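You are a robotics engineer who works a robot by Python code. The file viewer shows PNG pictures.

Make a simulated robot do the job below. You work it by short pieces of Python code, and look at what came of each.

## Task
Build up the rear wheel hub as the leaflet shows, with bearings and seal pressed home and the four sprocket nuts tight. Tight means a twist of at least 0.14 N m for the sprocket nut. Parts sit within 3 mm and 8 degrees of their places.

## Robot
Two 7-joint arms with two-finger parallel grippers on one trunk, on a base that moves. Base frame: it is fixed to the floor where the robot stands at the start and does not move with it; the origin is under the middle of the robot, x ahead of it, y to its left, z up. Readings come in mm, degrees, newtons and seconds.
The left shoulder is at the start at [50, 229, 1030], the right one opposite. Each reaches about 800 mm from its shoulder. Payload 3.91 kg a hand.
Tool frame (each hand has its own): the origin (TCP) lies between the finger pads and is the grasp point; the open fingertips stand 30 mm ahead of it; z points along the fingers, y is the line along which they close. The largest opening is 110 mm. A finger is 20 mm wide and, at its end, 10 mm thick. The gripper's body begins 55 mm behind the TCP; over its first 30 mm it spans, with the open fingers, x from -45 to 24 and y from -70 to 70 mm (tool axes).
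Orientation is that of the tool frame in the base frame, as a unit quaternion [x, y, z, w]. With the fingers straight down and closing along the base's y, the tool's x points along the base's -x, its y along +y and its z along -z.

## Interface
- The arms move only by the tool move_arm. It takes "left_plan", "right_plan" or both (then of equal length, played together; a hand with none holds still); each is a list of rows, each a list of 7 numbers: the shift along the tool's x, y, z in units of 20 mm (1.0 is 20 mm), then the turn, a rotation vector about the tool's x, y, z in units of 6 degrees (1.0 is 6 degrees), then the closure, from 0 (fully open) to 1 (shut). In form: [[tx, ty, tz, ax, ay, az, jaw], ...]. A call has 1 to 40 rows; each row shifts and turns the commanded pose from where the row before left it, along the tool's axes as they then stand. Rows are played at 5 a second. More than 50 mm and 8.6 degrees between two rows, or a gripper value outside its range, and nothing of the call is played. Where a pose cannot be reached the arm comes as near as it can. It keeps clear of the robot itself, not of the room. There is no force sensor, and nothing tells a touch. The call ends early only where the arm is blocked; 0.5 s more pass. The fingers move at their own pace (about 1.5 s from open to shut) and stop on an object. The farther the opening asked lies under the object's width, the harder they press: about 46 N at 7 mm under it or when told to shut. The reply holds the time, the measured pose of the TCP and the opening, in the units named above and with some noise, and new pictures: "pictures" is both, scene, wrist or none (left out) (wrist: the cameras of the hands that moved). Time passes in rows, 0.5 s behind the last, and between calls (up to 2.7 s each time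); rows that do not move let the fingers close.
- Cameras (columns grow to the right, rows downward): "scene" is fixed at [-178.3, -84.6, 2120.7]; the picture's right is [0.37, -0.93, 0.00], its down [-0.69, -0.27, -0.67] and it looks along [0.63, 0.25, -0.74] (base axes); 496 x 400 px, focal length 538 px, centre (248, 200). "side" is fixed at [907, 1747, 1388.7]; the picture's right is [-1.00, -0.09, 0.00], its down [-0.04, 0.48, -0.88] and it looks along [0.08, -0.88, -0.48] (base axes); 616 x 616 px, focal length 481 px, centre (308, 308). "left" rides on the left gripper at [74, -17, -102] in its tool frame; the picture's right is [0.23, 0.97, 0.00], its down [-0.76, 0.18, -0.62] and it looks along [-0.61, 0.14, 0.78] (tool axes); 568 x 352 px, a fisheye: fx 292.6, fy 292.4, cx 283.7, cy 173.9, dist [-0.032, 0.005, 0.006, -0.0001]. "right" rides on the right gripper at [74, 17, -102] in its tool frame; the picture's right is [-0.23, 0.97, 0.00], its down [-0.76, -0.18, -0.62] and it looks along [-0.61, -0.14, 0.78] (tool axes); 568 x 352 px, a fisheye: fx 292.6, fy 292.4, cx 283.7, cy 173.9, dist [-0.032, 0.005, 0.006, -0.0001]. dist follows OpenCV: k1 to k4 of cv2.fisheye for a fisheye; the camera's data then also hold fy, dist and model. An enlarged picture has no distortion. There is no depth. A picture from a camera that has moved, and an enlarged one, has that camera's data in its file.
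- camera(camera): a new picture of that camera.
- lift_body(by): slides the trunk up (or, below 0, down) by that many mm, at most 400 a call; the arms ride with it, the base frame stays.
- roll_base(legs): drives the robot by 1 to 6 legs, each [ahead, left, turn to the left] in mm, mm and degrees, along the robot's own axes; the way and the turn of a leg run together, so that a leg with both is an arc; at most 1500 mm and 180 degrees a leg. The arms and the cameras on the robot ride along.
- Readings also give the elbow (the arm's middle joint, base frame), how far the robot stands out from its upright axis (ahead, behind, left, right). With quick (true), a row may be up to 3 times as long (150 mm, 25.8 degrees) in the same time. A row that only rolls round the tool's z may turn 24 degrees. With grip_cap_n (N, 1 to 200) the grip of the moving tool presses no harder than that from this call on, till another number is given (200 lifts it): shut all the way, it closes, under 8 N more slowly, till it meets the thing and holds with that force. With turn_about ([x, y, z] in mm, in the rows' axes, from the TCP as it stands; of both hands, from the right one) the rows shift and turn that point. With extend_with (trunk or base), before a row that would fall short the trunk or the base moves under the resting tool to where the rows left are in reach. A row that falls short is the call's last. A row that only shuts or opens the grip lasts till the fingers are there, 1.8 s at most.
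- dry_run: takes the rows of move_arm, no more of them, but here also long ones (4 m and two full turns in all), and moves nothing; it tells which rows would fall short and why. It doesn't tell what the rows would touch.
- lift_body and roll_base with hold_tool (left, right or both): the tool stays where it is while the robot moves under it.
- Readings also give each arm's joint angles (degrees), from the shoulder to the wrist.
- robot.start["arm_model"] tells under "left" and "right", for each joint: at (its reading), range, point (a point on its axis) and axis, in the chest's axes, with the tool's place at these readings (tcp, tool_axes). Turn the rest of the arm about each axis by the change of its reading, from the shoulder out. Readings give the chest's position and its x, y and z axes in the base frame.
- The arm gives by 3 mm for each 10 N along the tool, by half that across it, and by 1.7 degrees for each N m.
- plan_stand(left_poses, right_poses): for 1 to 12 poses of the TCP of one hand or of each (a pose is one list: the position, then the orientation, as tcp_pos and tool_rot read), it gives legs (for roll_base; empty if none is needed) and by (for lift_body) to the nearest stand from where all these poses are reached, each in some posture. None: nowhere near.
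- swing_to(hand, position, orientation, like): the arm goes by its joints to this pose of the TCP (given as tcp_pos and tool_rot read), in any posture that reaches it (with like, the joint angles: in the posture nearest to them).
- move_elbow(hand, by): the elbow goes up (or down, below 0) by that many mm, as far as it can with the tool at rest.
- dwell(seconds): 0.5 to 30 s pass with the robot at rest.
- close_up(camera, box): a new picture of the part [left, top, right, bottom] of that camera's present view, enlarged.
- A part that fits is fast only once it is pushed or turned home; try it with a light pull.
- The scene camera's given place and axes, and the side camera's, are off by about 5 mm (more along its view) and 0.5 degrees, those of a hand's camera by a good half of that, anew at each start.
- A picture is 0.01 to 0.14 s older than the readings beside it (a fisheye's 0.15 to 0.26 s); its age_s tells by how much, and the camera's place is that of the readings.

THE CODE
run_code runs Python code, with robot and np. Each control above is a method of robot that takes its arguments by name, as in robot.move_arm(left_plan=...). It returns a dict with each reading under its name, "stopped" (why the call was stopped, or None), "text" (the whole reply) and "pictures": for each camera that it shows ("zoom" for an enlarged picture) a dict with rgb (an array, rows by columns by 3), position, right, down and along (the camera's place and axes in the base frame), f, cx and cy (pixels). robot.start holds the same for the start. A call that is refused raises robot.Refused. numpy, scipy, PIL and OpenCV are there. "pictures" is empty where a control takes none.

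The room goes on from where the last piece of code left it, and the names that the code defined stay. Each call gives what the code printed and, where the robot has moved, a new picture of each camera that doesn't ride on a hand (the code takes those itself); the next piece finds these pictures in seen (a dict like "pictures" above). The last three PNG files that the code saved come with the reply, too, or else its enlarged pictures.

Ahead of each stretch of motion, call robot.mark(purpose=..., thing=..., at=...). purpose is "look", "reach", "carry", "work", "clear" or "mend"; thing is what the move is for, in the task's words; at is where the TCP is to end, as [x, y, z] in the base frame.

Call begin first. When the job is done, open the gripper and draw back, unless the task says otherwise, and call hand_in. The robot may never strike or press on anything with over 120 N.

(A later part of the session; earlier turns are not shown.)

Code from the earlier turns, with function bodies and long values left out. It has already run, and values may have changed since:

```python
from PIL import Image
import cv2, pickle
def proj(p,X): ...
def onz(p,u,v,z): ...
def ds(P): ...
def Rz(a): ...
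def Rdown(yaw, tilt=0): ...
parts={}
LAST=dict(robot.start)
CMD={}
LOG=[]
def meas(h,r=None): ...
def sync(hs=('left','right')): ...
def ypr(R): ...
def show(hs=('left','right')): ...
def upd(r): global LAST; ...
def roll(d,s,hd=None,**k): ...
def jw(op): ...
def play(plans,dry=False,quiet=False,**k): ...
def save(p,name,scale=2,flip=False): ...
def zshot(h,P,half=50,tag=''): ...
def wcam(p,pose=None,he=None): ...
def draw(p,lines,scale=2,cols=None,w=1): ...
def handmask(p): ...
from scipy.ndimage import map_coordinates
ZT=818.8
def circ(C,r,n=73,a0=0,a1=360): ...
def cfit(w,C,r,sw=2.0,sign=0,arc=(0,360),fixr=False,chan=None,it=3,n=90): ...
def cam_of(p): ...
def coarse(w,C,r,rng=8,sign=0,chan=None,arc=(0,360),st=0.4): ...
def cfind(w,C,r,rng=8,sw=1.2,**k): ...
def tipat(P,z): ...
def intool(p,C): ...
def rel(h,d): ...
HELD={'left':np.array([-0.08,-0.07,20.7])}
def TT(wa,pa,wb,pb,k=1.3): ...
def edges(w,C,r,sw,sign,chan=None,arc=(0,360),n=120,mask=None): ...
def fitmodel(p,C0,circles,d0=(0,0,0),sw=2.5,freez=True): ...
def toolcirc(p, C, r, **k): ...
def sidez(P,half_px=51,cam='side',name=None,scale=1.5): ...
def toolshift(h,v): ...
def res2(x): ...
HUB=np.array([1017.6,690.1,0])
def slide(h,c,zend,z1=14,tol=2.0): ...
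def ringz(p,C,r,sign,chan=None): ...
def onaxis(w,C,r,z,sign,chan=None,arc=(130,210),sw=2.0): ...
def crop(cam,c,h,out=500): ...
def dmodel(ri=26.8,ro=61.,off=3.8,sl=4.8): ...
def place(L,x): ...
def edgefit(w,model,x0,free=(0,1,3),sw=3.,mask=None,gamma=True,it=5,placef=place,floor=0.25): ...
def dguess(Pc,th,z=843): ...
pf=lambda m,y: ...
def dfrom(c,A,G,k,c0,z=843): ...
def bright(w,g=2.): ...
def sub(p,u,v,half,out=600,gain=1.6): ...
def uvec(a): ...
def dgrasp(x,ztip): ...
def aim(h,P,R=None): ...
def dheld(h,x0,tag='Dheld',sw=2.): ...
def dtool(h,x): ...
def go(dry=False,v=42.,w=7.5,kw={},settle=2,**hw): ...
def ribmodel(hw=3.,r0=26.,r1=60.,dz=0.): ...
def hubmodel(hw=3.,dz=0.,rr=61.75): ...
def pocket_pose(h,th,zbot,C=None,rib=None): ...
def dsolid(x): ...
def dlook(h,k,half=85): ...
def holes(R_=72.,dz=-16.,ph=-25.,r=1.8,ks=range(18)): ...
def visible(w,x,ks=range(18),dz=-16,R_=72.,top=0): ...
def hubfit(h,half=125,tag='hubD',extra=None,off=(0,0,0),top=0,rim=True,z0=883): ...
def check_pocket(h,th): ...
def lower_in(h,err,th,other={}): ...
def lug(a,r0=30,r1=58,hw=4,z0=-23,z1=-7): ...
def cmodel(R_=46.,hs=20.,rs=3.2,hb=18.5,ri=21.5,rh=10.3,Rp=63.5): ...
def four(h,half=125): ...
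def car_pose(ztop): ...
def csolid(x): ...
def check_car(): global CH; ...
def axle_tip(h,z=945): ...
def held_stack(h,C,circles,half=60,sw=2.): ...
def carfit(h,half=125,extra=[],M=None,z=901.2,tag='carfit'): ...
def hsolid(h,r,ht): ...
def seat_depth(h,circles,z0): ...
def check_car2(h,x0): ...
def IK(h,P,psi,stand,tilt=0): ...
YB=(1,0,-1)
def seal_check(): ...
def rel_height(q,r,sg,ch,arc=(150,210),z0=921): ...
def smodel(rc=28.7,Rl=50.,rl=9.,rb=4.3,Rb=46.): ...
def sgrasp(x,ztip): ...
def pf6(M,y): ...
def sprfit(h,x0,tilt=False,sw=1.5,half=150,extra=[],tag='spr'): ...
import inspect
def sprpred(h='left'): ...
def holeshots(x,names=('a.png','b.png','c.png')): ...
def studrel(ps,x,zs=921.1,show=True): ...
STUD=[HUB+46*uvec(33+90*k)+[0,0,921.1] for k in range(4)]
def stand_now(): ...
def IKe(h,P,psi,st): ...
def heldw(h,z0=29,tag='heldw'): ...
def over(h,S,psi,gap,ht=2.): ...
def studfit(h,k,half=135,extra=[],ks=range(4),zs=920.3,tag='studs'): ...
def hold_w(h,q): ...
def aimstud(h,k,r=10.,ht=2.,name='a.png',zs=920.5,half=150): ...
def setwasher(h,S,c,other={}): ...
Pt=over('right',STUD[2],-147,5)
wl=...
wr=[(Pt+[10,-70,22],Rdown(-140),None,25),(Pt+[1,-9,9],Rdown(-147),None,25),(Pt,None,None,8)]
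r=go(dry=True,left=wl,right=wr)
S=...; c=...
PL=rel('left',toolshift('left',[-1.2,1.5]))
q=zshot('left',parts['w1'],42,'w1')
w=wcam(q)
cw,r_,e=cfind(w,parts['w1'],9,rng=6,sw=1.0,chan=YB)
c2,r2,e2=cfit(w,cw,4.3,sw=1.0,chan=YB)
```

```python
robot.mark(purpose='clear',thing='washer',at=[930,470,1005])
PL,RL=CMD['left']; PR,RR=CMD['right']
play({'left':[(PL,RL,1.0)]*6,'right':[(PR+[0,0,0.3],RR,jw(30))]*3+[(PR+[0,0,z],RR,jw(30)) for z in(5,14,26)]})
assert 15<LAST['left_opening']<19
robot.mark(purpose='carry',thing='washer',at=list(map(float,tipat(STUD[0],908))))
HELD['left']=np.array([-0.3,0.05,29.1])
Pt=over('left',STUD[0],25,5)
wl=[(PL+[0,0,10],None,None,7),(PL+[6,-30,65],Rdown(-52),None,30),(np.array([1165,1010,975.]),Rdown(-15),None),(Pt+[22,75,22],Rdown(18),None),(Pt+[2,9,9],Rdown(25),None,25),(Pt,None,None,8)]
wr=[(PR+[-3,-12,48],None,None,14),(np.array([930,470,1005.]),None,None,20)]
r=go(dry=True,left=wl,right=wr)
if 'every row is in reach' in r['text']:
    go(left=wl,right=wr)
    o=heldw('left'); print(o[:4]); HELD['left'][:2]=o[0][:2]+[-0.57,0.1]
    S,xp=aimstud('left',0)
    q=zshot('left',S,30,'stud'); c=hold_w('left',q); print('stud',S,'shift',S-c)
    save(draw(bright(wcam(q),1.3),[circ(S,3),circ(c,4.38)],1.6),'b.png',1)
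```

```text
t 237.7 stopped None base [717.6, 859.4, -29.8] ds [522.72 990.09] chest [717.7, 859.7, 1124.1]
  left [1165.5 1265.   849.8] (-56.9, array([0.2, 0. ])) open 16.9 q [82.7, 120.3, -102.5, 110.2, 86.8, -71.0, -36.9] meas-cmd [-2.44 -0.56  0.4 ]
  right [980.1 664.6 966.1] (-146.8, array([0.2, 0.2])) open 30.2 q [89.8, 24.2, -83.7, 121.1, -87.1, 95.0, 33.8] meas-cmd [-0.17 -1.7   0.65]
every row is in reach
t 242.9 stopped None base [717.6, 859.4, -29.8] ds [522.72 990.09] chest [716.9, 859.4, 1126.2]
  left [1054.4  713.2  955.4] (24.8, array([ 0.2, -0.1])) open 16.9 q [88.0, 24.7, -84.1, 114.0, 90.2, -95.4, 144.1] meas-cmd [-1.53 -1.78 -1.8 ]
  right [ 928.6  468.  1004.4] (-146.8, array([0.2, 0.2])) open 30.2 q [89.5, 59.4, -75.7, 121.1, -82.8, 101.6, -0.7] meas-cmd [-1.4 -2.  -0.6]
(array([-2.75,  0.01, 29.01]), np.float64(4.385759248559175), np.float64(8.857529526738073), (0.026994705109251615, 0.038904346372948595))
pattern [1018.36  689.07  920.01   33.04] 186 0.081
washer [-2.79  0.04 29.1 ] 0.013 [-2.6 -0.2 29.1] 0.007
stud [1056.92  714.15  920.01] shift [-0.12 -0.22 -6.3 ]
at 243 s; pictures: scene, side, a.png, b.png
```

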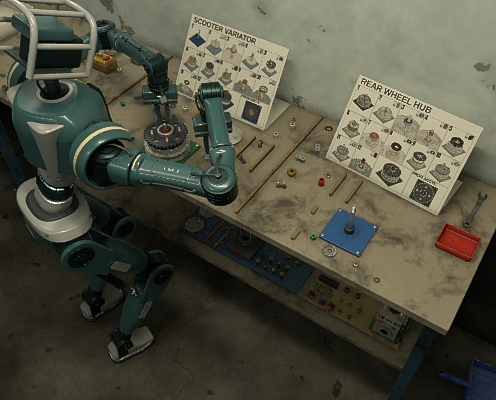

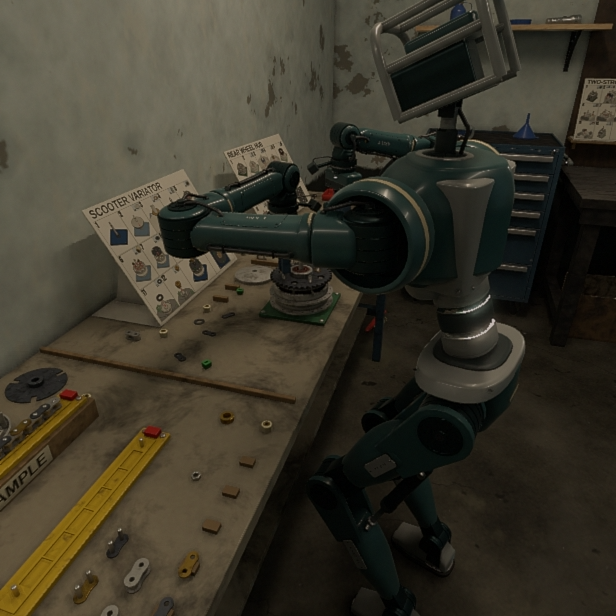

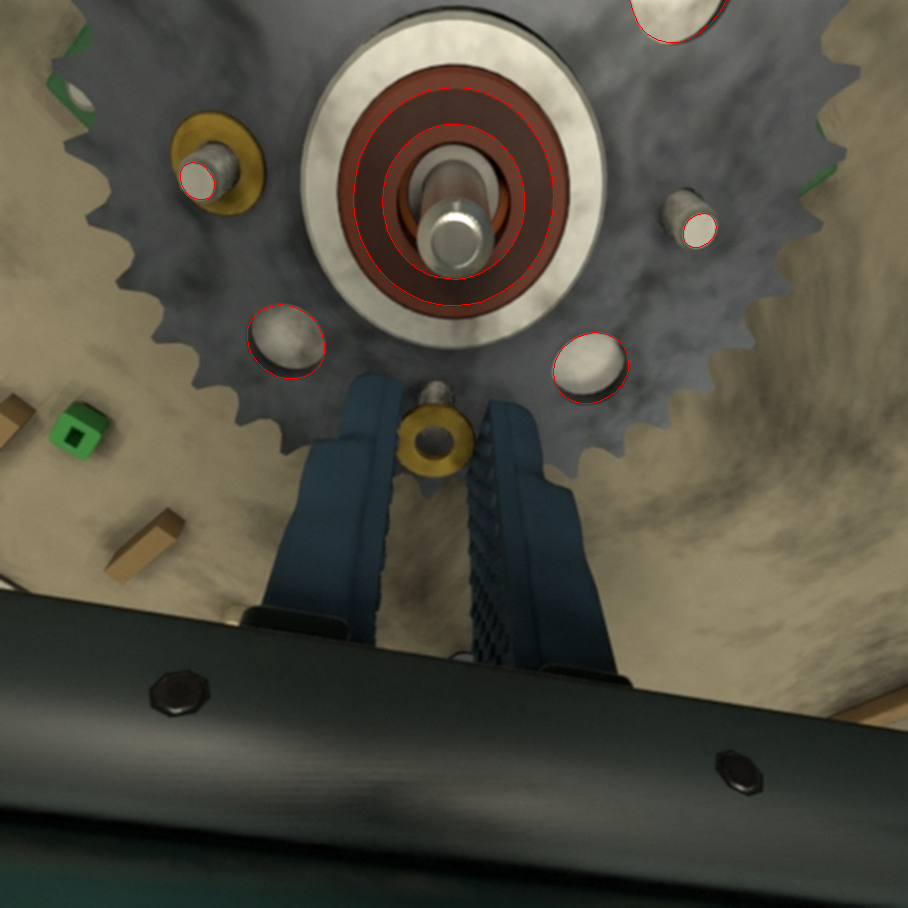

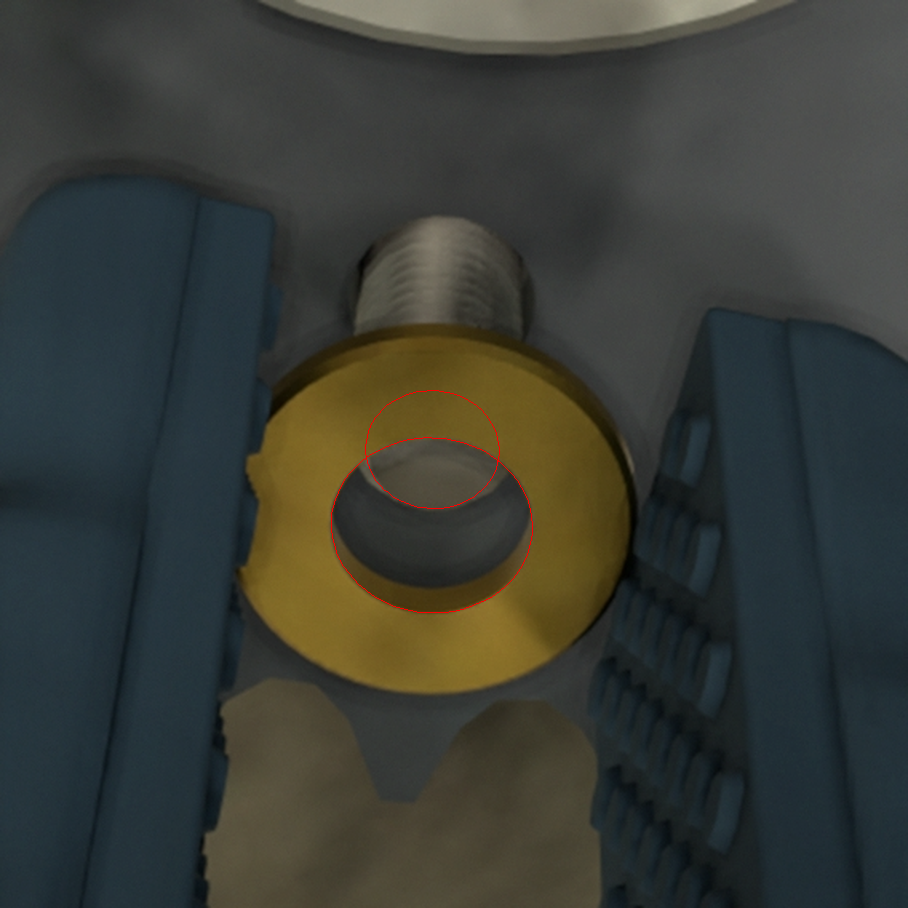

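```python
HELD['left'][:2]=[-2.78,0.03]
setwasher('left',S,c)
q=sidez(HUB+[0,0,912],34); save(bright(q,2.2),'a.png',1.4)
```

```text
t 244.4 stopped None base [717.6, 859.4, -29.8] ds [522.72 990.09] chest [716.9, 859.4, 1126.2]
  left [1053.3  713.4  938.6] (24.8, array([ 0.1, -0.1])) open 16.9 q [86.2, 24.7, -85.6, 114.0, 87.8, -94.0, 144.0] meas-cmd [-2.51 -1.36 -0.2 ]
washer [-2.79  0.04 29.1 ] 0.014 [-2.57 -0.16 29.1 ] 0.045
at 244 s; pictures: scene, side, b.png, a.png
```

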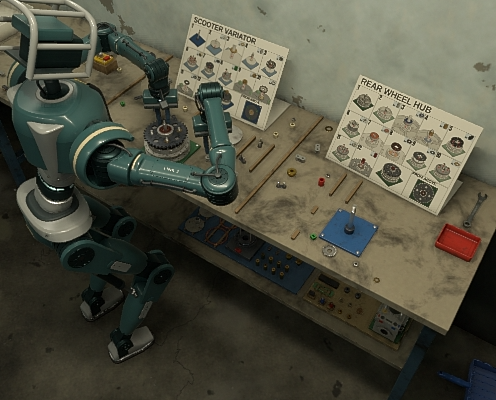

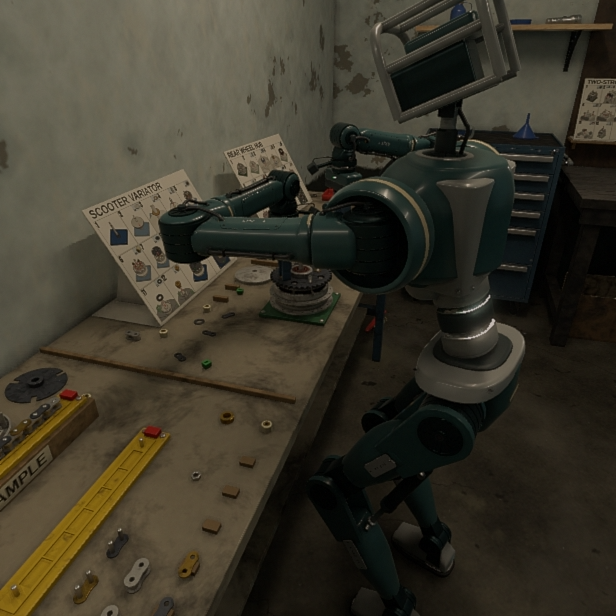

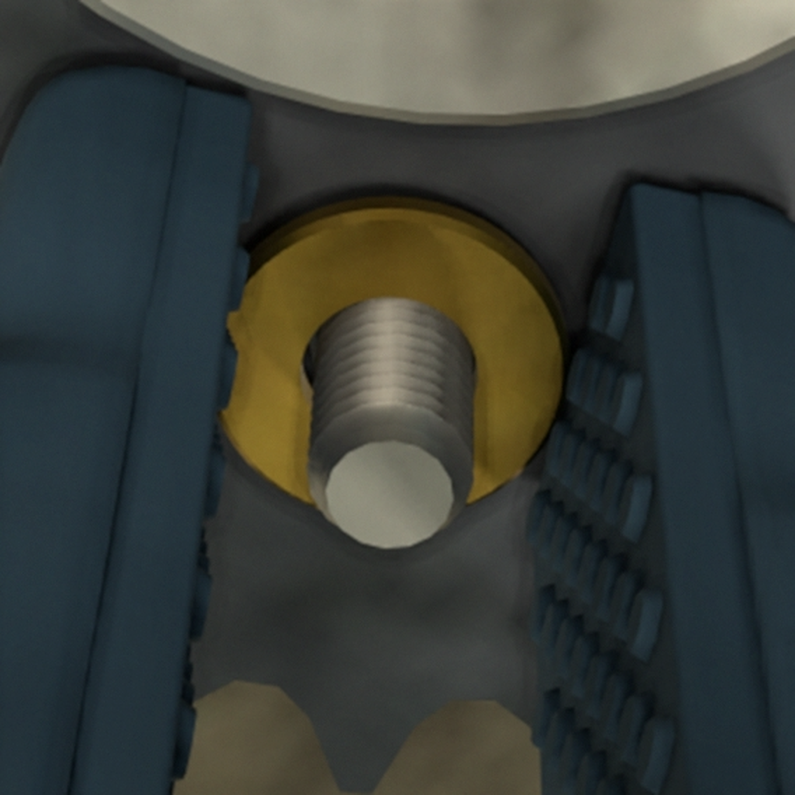

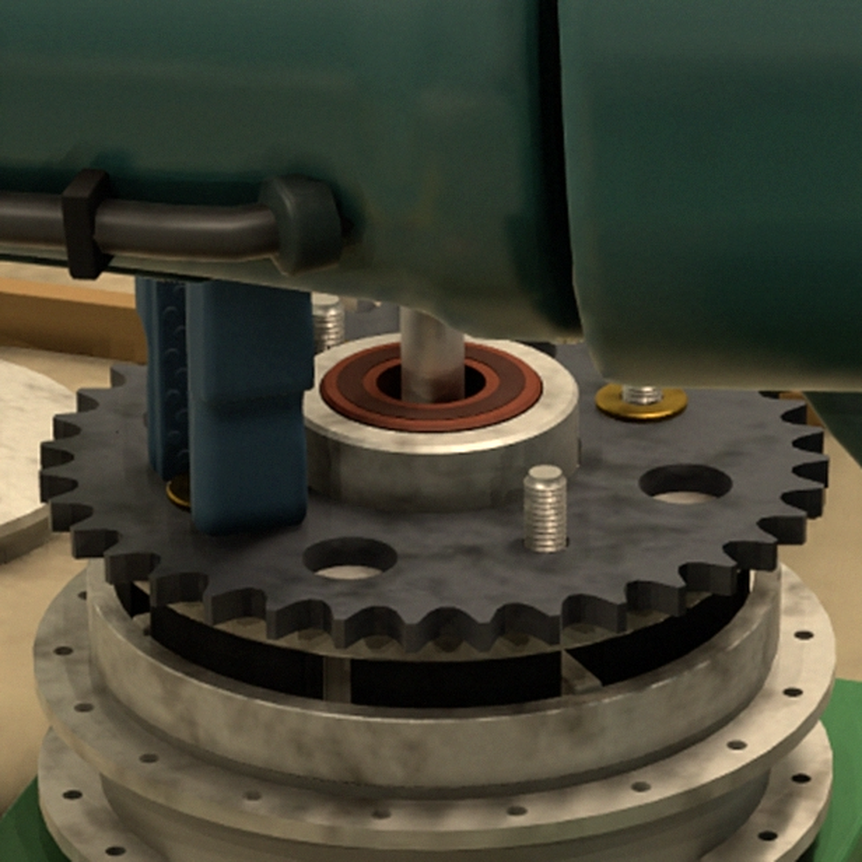

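```python
def hexl(AF,z=0,n=9):
    Rr=AF/np.sqrt(3); V=[Rr*uvec(30+60*i)+[0,0,z] for i in range(7)]   # a flat's normal at 0 degrees
    return [V[i]+(V[i+1]-V[i])*np.linspace(0.08,0.92,n)[:,None] for i in range(6)]
NUTA={}
T=[]
for nm,cam in(('n1','side'),('n2','scene'),('n3','scene'),('n4','scene')):
    q=sidez(parts[nm],10 if cam=='side' else 8,cam)
    best=None
    for a0 in(0,15,30,45):
        xx,n,e=edgefit(q,hexl(12.6)+[circ([0,0,0],4.1,24)],np.r_[parts[nm],a0],free=(0,1,3),sw=1.2)
        if best is None or e/n<best[2]/best[1]: best=(xx,n,e)
    print(nm,best); NUTA[nm]=best[0]
    a=draw(bright(q,1.5),place(hexl(12.6),best[0]),1); T.append(np.array(Image.fromarray(a).resize((500,500 if cam=='side' else 403))))
    if cam=='scene': T[-1]=np.vstack([T[-1],np.zeros((97,500,3),np.uint8)])
save(np.vstack([np.hstack(T[:2]),np.hstack(T[2:])]),'a.png',1)
sidez(parts['n2']+[0,0,90],75,'scene','b.png',2)
sidez(parts['n3'],45,'scene','c.png',2)
```

```text
n1 (array([1119.49, 1250.3 ,  825.98,   41.25]), 64, 0.091)
n2 (array([1343.59,  334.77,  825.8 ,   36.97]), 60, 0.148)
n3 (array([1108.19,  135.86,  825.8 ,   -2.29]), 64, 0.126)
n4 (array([788.62, -41.17, 825.8 ,   3.42]), 62, 0.116)
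at 244 s; pictures: a.png, b.png, c.png
```

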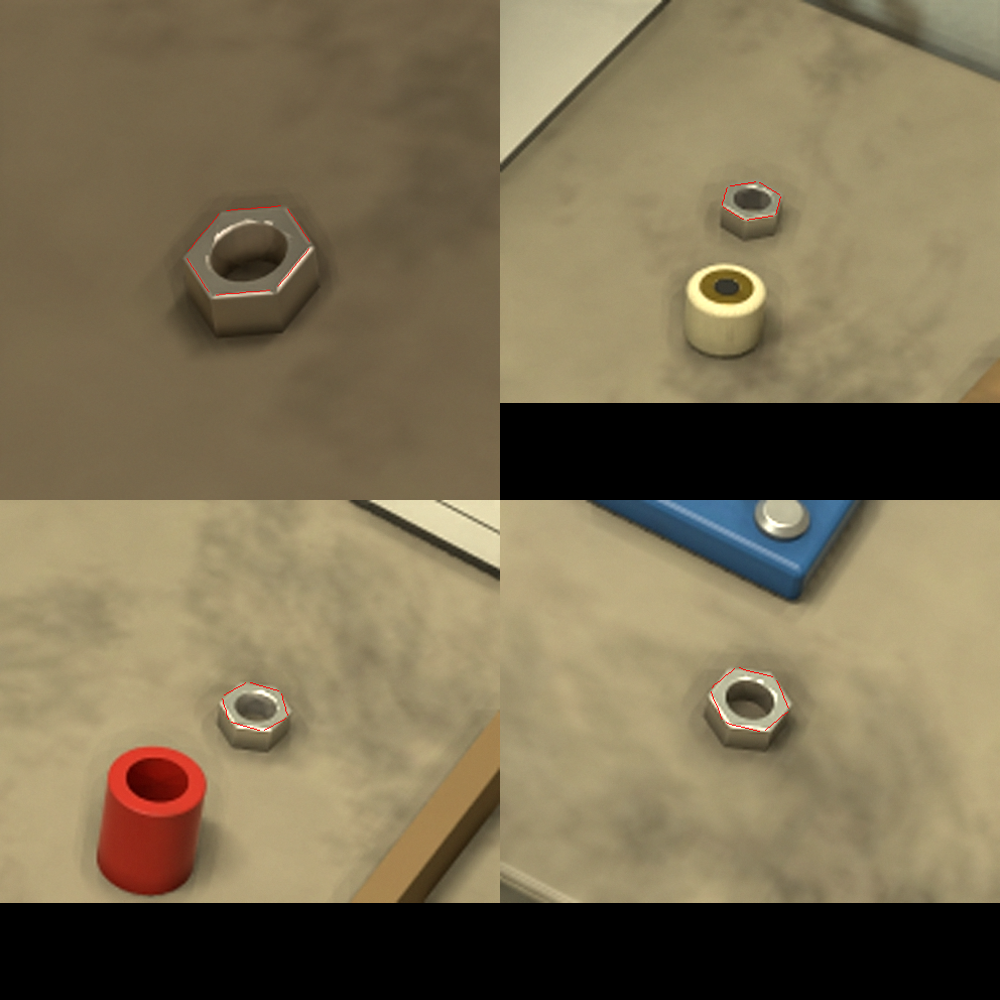

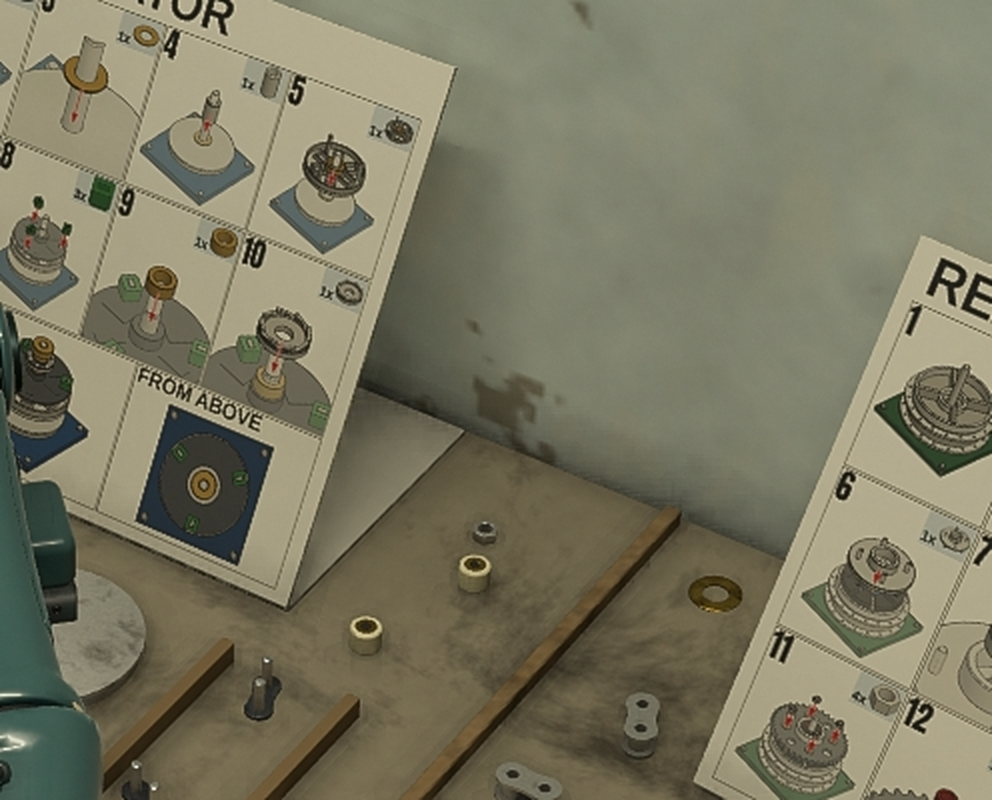

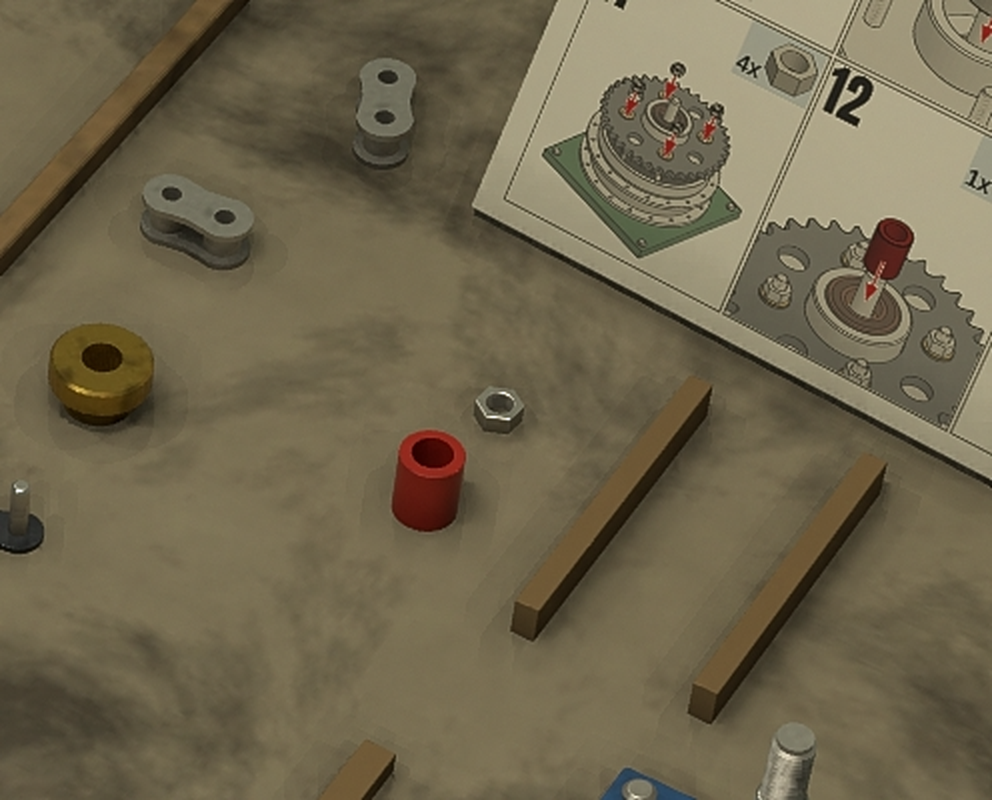

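```python
qc=sidez(parts['n3'],45,'scene'); qb=sidez(parts['n2']+[0,0,90],75,'scene')
def bz(q,u,v,z=ZT): X=onz(q,(u/2,v/2),z); return np.round(np.r_[ds(np.ravel(X)),z],1)
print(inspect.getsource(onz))
print('hub leaflet bottom',bz(qc,474,211),bz(qc,991,487))
print('variator leaflet base corner',bz(qb,288,609),'rear',bz(qb,465,432),'wall',bz(qb,780,553))
print('n2',ds(NUTA['n2'][0]),'roller',bz(qb,474,564,ZT+14),'n3',ds(NUTA['n3'][0]))
for z in(1060,1085,1100): print('top corner',bz(qb,457,67,z))
print('stick',bz(qc,700,378,ZT+10),bz(qc,527,603,ZT+10))
```

```text
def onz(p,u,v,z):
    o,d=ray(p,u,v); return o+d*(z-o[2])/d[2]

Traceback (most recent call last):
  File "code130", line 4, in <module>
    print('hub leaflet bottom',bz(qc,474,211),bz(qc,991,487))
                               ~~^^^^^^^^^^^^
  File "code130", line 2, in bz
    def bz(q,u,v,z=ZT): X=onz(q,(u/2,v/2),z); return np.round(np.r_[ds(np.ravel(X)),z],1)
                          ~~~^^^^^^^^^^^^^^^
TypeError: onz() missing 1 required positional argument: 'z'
at 244 s; pictures: 682_zoom.png, 683_zoom.png
```

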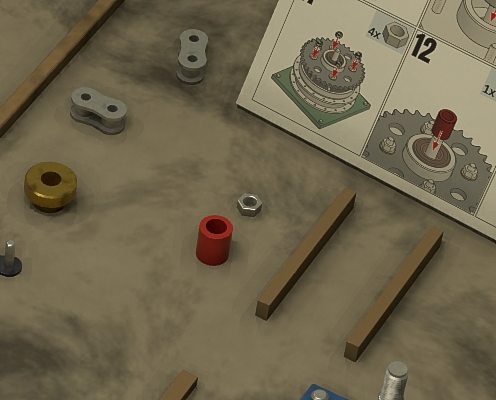

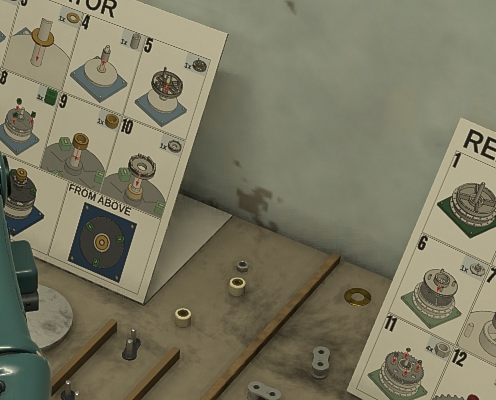

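```python
def bz(q,u,v,z=ZT): X=onz(q,u/2,v/2,z); return np.round(np.r_[ds(np.ravel(X)),z],1)
print('hub leaflet bottom',bz(qc,474,211),bz(qc,991,487))
print('variator leaflet base corner',bz(qb,288,609),'rear',bz(qb,465,432),'wall',bz(qb,780,553))
print('n2',ds(NUTA['n2'][0]),'roller',bz(qb,474,564,ZT+14),'n3',ds(NUTA['n3'][0]))
for z in(1060,1085,1100): print('top corner',bz(qb,457,67,z))
print('stick',bz(qc,700,378,ZT+10),bz(qc,527,603,ZT+10))
save(qb,'a.png',1)
```

```text
hub leaflet bottom [1133.   413.5  818.8] [1113.8  225.9  818.8]
variator leaflet base corner [1131.4  667.   818.8] rear [1320.9  665.9  818.8] wall [1326.6  463.2  818.8]
Traceback (most recent call last):
  File "code131", line 4, in <module>
    print('n2',ds(NUTA['n2'][0]),'roller',bz(qb,474,564,ZT+14),'n3',ds(NUTA['n3'][0]))
               ~~^^^^^^^^^^^^^^^
  File "code9", line 9, in ds
    def ds(P): return np.array([P[0]*nB[0]+P[1]*nB[1],P[0]*sB[0]+P[1]*sB[1]])
                                ~^^^
IndexError: invalid index to scalar variable.
at 244 s; pictures: none, as the robot has not moved
```

```python
robot.mark(purpose='clear',thing='washer',at=[1075,725,1005])
PL,RL=CMD['left']
go(settle=0,left=[(PL+[0,0,0.3],None,24,0.15),(PL+[0,0,22],None,None,14),(PL+[22,10,67],Rdown(12),None,30)])
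q=zshot('left',HUB+[15,10,910],110,'after'); save(bright(wcam(q),1.3),'a.png',1.4)
robot.mark(purpose='reach',thing='washer and nut',at=list(map(float,tipat(parts['w4'],ZT))))
roll(497,200,-12)
```

```text
t 246.4 stopped None base [717.6, 859.4, -29.8] ds [522.72 990.09] chest [716.9, 859.4, 1126.2]
  left [1076.7  723.4 1003.9] (11.8, array([-0. ,  0.3])) open 23.9 q [92.0, 27.0, -79.1, 111.4, 96.2, -100.6, 126.9] meas-cmd [-1.11 -1.36 -1.9 ]
t 253.7 stopped None base [530.2, 98.2, -12.1] ds [498.09 206.55] chest [526.5, 98.6, 1125.8]
  left [ 910.3   79.  1005.9] (29.5, array([-0.1,  0.3])) open 23.9 q [92.0, 27.0, -79.1, 111.4, 96.2, -100.6, 127.0] meas-cmd [0. 0. 0.]
  right [ 847.1 -210.4 1005.3] (-129.2, array([0.2, 0.4])) open 30.2 q [89.5, 59.3, -75.8, 121.1, -82.8, 101.6, -0.6] meas-cmd [0. 0. 0.]
at 254 s; pictures: scene, side, a.png
```

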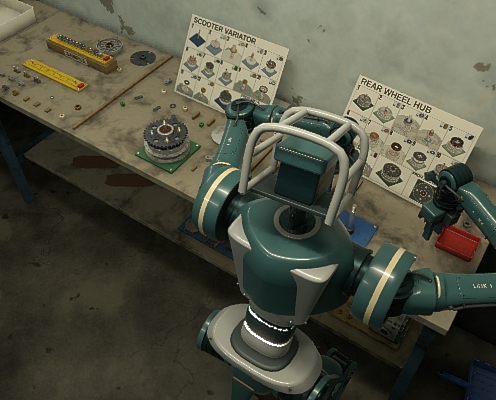

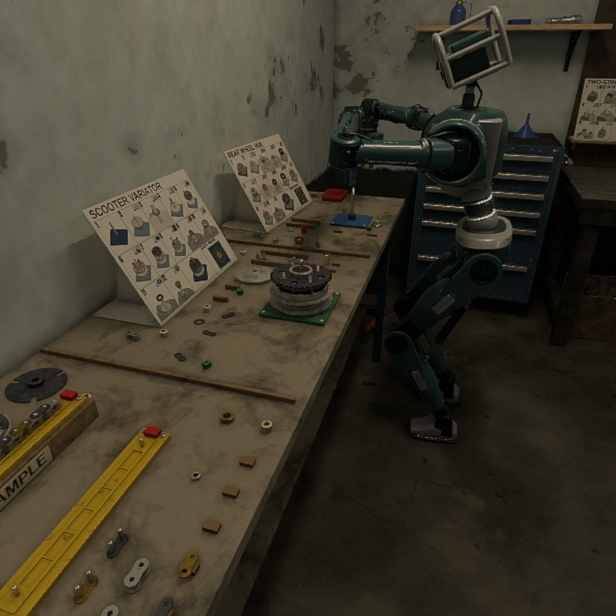

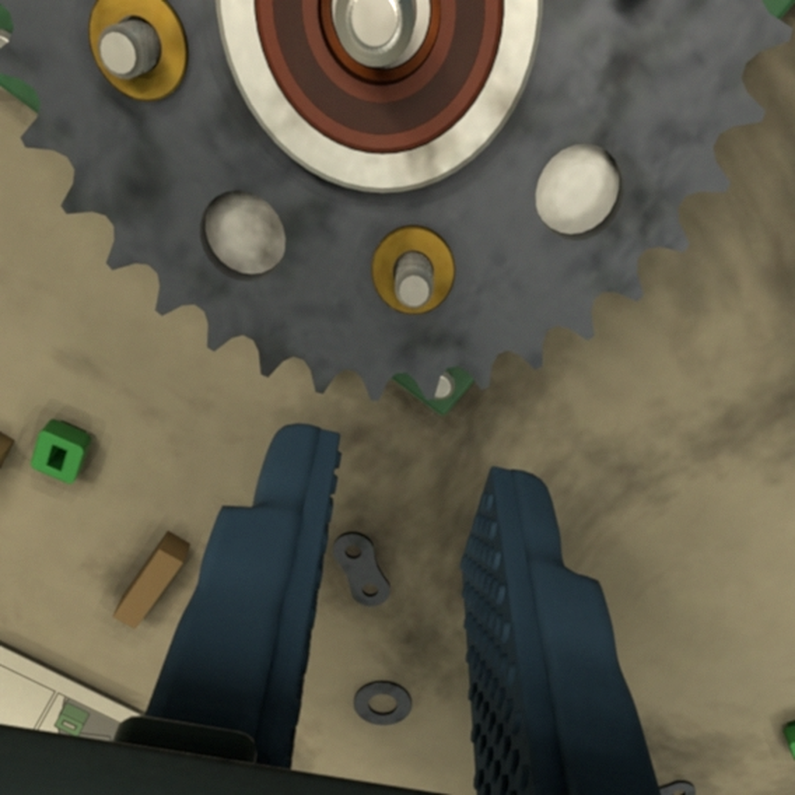

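```python
n3=np.r_[(NUTA['n3'][:2]+parts['n3'][:2])/2,825.8]
wl=[(tipat(n3,ZT+95)+[-50,-14,0],Rdown(28),24),(tipat(n3,ZT+55)+[-4,-1,0],None,None),(tipat(n3,ZT+22),None,None,20)]
wr=[(tipat(parts['w4'],ZT+60)+[14,-14,0],Rdown(-175),30),(tipat(parts['w4'],ZT+20),None,None,20)]
r=go(dry=True,left=wl,right=wr)
def nutfit(h,C,a0=None,half=36,AF=12.5,mask=True,sw=1.3,coarse_=True,freez=False):
    q=zshot(h,C,half,'nut'); w=wcam(q); m=handmask(dict(q,opening=q['opening']+6)) if mask else None
    if coarse_: C=np.r_[coarse(w,C,4.1,6,0,None,(0,360))[:2],C[2]]
    best=None
    for a in([a0] if a0 is not None else (0,12,24,36,48)):
        xx,n,e=edgefit(w,hexl(AF,n=14)+[circ([0,0,0],4.2,30)],np.r_[C,a],free=(0,1,2,3) if freez else (0,1,3),sw=sw,mask=m,floor=0.15)
        if best is None or e/n<best[2]/best[1]: best=(xx,n,e)
    print('nut',best,'in tool',dtool(h,best[0])); return best[0],draw(bright(w,1.4),place(hexl(AF)+[circ([0,0,0],4.2,30)],best[0]),1.2)
if 'every row is in reach' in r['text']:
    go(left=wl,right=wr)
    q=zshot('right',parts['w4'],42,'w4'); w=wcam(q); cw,r_,e=cfind(w,parts['w4'],9,rng=8,sw=1.0,chan=YB); c2,r2,e2=cfit(w,cw,4.3,sw=1.0,chan=YB); print('w4',cw,r_,e,c2,r2,e2,intool(q,c2)); tw=intool(q,c2)
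    xn,im=nutfit('left',n3)
    save(np.hstack([im,draw(bright(w,1.3),[circ(c2,r2),circ(cw,r_)],1.2)]),'a.png',1)
```

```text
every row is in reach
t 256.1 stopped None base [530.2, 98.1, -12.1] ds [498.11 206.45] chest [526.8, 99.3, 1127.0]
  left [1108.4  135.1  869.4] (28.0, array([0.1, 0.1])) open 23.9 q [79.9, 27.1, -85.6, 71.1, 81.5, -87.0, 84.1] meas-cmd [-0.22 -1.45 -1.4 ]
  right [ 758.9 -108.1  867. ] (-174.8, array([ 0. , -0.1])) open 30.2 q [72.6, 50.0, -90.4, 140.5, -107.7, 89.9, 73.2] meas-cmd [-1.24  1.57 -1.8 ]
w4 [ 761.14 -107.44  820.86] 8.988958626715691 0.013320577789098564 [ 761.35 -107.49  820.86] 4.0390306161232195 0.09480347811824452 [ 2.5  -0.48 46.14]
nut (array([1108.35,  135.07,  825.8 ,   22.36]), 87, 0.096) in tool [ 0.17 -0.07 43.6  -5.64]
at 256 s; pictures: scene, side, a.png
```

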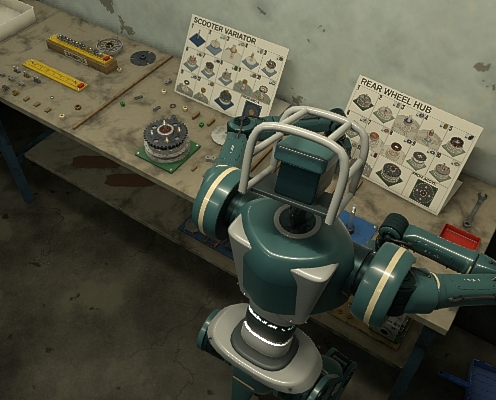

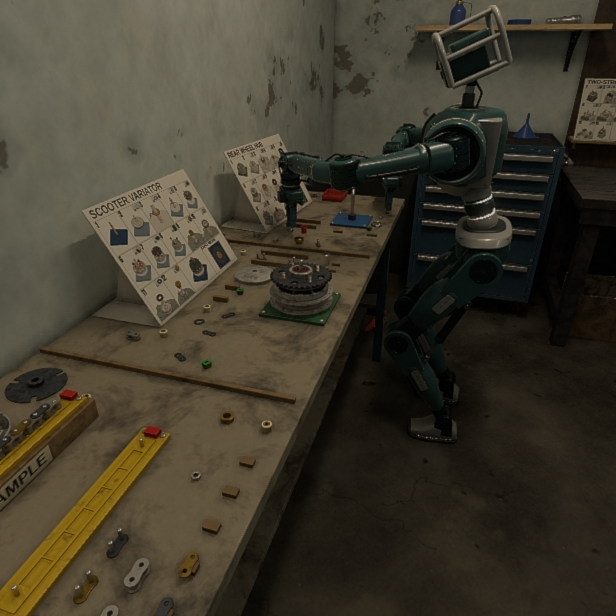

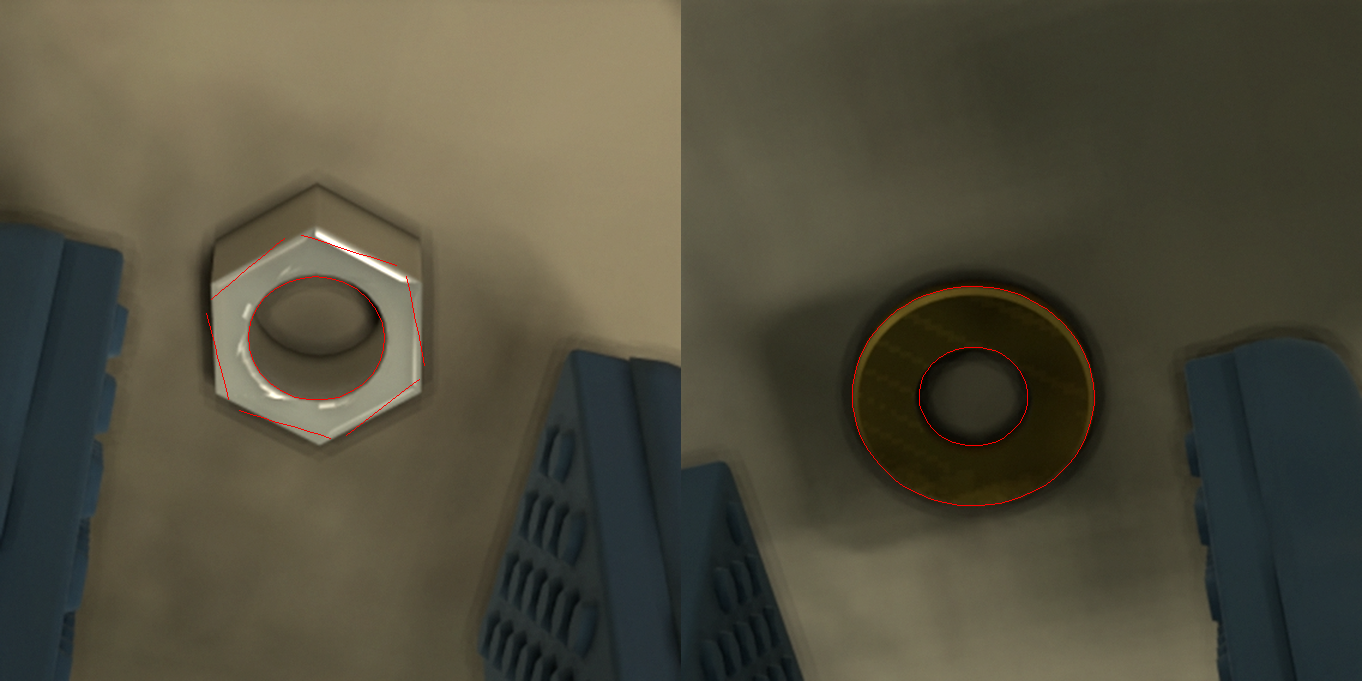

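```python
def hexscan(w,C,AF,m=None,rng=0.6):
    g=cv2.GaussianBlur(np.log(w['rgb'].mean(2)+8).astype(np.float32),(0,0),1.5); gy,gx=np.gradient(g); best=(-1,)
    for a in np.arange(0,60,2.):
        for dx in np.arange(-rng,rng+.01,0.3):
            for dy in np.arange(-rng,rng+.01,0.3):
                s=0
                for L in place(hexl(AF,n=12),[C[0]+dx,C[1]+dy,C[2],a]):
                    uv=proj(w,L); t=uv[-1]-uv[0]; t/=np.linalg.norm(t); v=np.abs(map_coordinates(gx,[uv[:,1],uv[:,0]],order=1)*t[1]-map_coordinates(gy,[uv[:,1],uv[:,0]],order=1)*t[0])
                    if m is not None: v=v*(m[np.clip(uv[:,1],0,m.shape[0]-1).astype(int),np.clip(uv[:,0],0,m.shape[1]-1).astype(int)]==0)
                    s+=np.sqrt(v).sum()
                if s>best[0]: best=(s,dx,dy,a)
    return np.array([C[0]+best[1],C[1]+best[2],C[2],best[3]])
AFN=12.9
def nutfit(h,C,half=36,find=True,q=None):
    q=q or zshot(h,C,half,'nut'); w=wcam(q); m=handmask(dict(q,opening=q['opening']+6))
    if find: C=np.r_[coarse(w,C,4.2,6,0,None,(0,360))[:2],C[2]]
    x0=hexscan(w,C,AFN,m); M=hexl(AFN,n=14)
    x,n,e=edgefit(w,M,x0,free=(0,1,3),sw=0.4,mask=m,floor=0.12)
    d=dtool(h,x); d[3]=(d[3]-90+30)%60-30
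    print('nut',x,n,e,'in tool',d); return x,d,draw(bright(w,1.4),place(M+[circ([0,0,0],4.2,30)],x),1.2),q
xn,dn,im,q=nutfit('left',xn[:3]); w=wcam(q)
print(cfit(w,xn[:3],4.2,sw=0.4))
ims=[draw(bright(w,1.4),place(hexl(AFN)+hexl(AFN,z=-ht)+[circ([0,0,-ht],4.2,30)],xn),1.2,cols=[(255,0,0)]*6+[(0,255,0)]*7) for ht in(6.5,7.5)]
save(np.hstack(ims),'a.png',1)
```

```text
nut [1108.32  135.08  825.8    11.62] 72 0.017 in tool [ 0.18 -0.04 43.6  13.62]
(array([1108.29,  135.08,  825.8 ]), np.float64(4.318423294663568), 0.012714867236047755)
at 256 s; pictures: a.png
```

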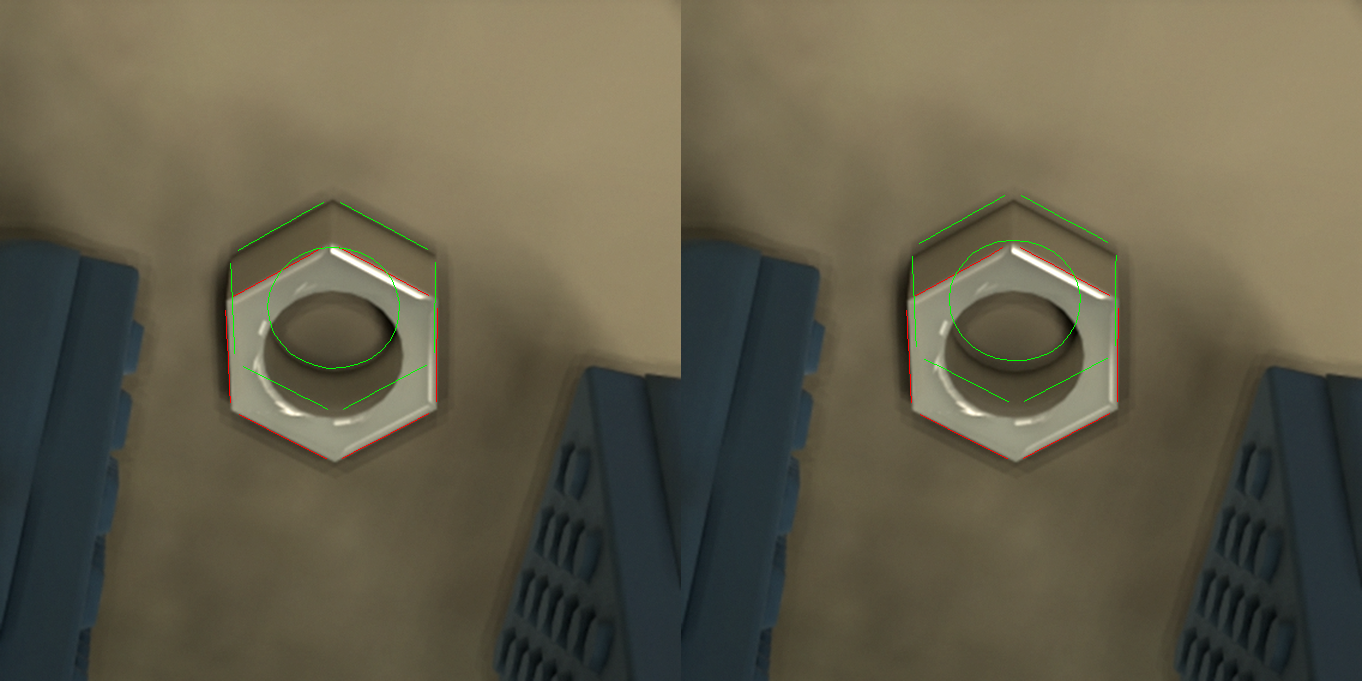

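```python
for l in LOG:
    if 't' in l and 120<l['t']<178:
        for h in('left','right'):
            P=np.array(l[h+'_tcp_pos'])
            if np.linalg.norm(P[:2]-HUB[:2])<8 and P[2]<985: print(l['t'],h,P,l[h+'_opening'])
q=zshot('right',meas('right')[0]-[0,0,25],60,'fingers'); save(bright(wcam(q),2.2),'a.png',1.6)
```

```text
132.0 right [1017.3  688.3  956. ] 55.6
133.3 right [1018.2  691.4  951.8] 55.6
134.8 right [1019.2  689.6  943.7] 55.6
136.9 right [1017.6  688.9  933.8] 55.6
138.5 right [1018.4  690.8  933.1] 69.4
146.6 left [1017.6  689.6  972.6] 40.8
147.9 left [1018.   689.4  951. ] 40.8
148.5 left [1017.8  689.5  951.1] 49.9
149.4 left [1018.   689.8  951.1] 16.2
151.7 left [1018.3  688.8  943.9] 16.2
152.6 left [1018.3  688.8  943.8] 16.2
154.1 left [1017.5  689.4  970.7] 23.0
162.0 left [1019.   688.5  954.6] 24.1
164.1 left [1019.1  689.2  944.2] 24.1
166.7 left [1018.8  688.9  944.1] 14.3
168.6 left [1019.6  688.6  944.3] 17.6
at 256 s; pictures: a.png
```

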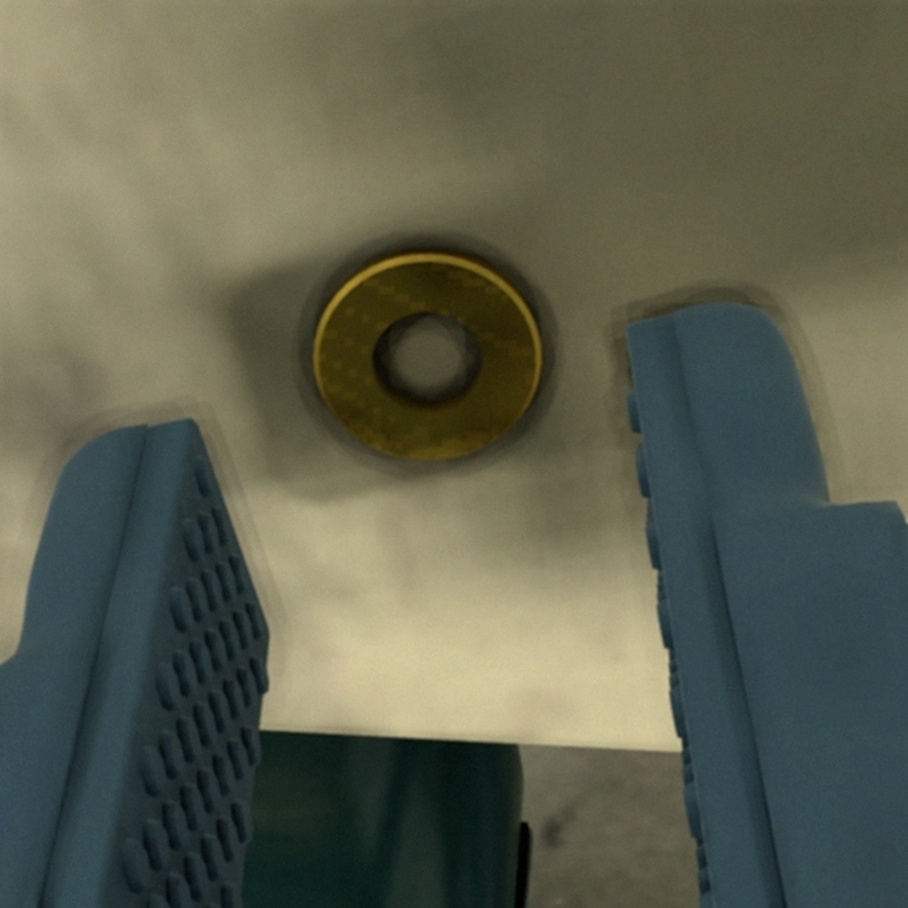

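```python
PL=rel('left',toolshift('left',dn[:2])); RL=Rz(dn[3])@CMD['left'][1]; PR=rel('right',toolshift('right',[2.0,-0.45]))
go(settle=1,left=[(PL+[0,0,-12],RL,None,9),(PL+[0,0,-17.5],None,None,4)],right=[(PR+[0,0,-13.5],None,None,9),(PR+[0,0,-18.3],None,None,3)])
q=zshot('right',parts['w4'],42,'w4'); w=wcam(q); cw,r_,e=cfind(w,parts['w4'],9,rng=8,sw=1.0,chan=YB); print('w4',r_,intool(q,cw))
xn,dn,im,q=nutfit('left',xn[:3])
save(np.hstack([im,draw(bright(w,1.6),[circ(cw,r_)],1.2)]),'a.png',1)
```

```text
t 257.2 stopped None base [530.2, 98.1, -12.1] ds [498.11 206.45] chest [526.7, 99.4, 1127.1]
  left [1108.1  134.8  853.6] (41.9, array([-0.1,  0.1])) open 23.9 q [77.8, 26.6, -85.1, 70.0, 79.9, -85.9, 97.5] meas-cmd [-0.38 -1.62  0.3 ]
  right [ 761.7 -107.6  850.2] (-174.8, array([ 0. , -0.1])) open 30.2 q [70.4, 49.6, -92.0, 138.9, -111.1, 88.5, 72.4] meas-cmd [-0.39  1.44 -0.3 ]
w4 9.036679402380713 [-1.05 -0.16 29.34]
nut [1108.24  134.89  825.8    11.75] 72 0.017 in tool [-0.19 -0.1  27.8  -0.15]
at 257 s; pictures: scene, side, a.png
```

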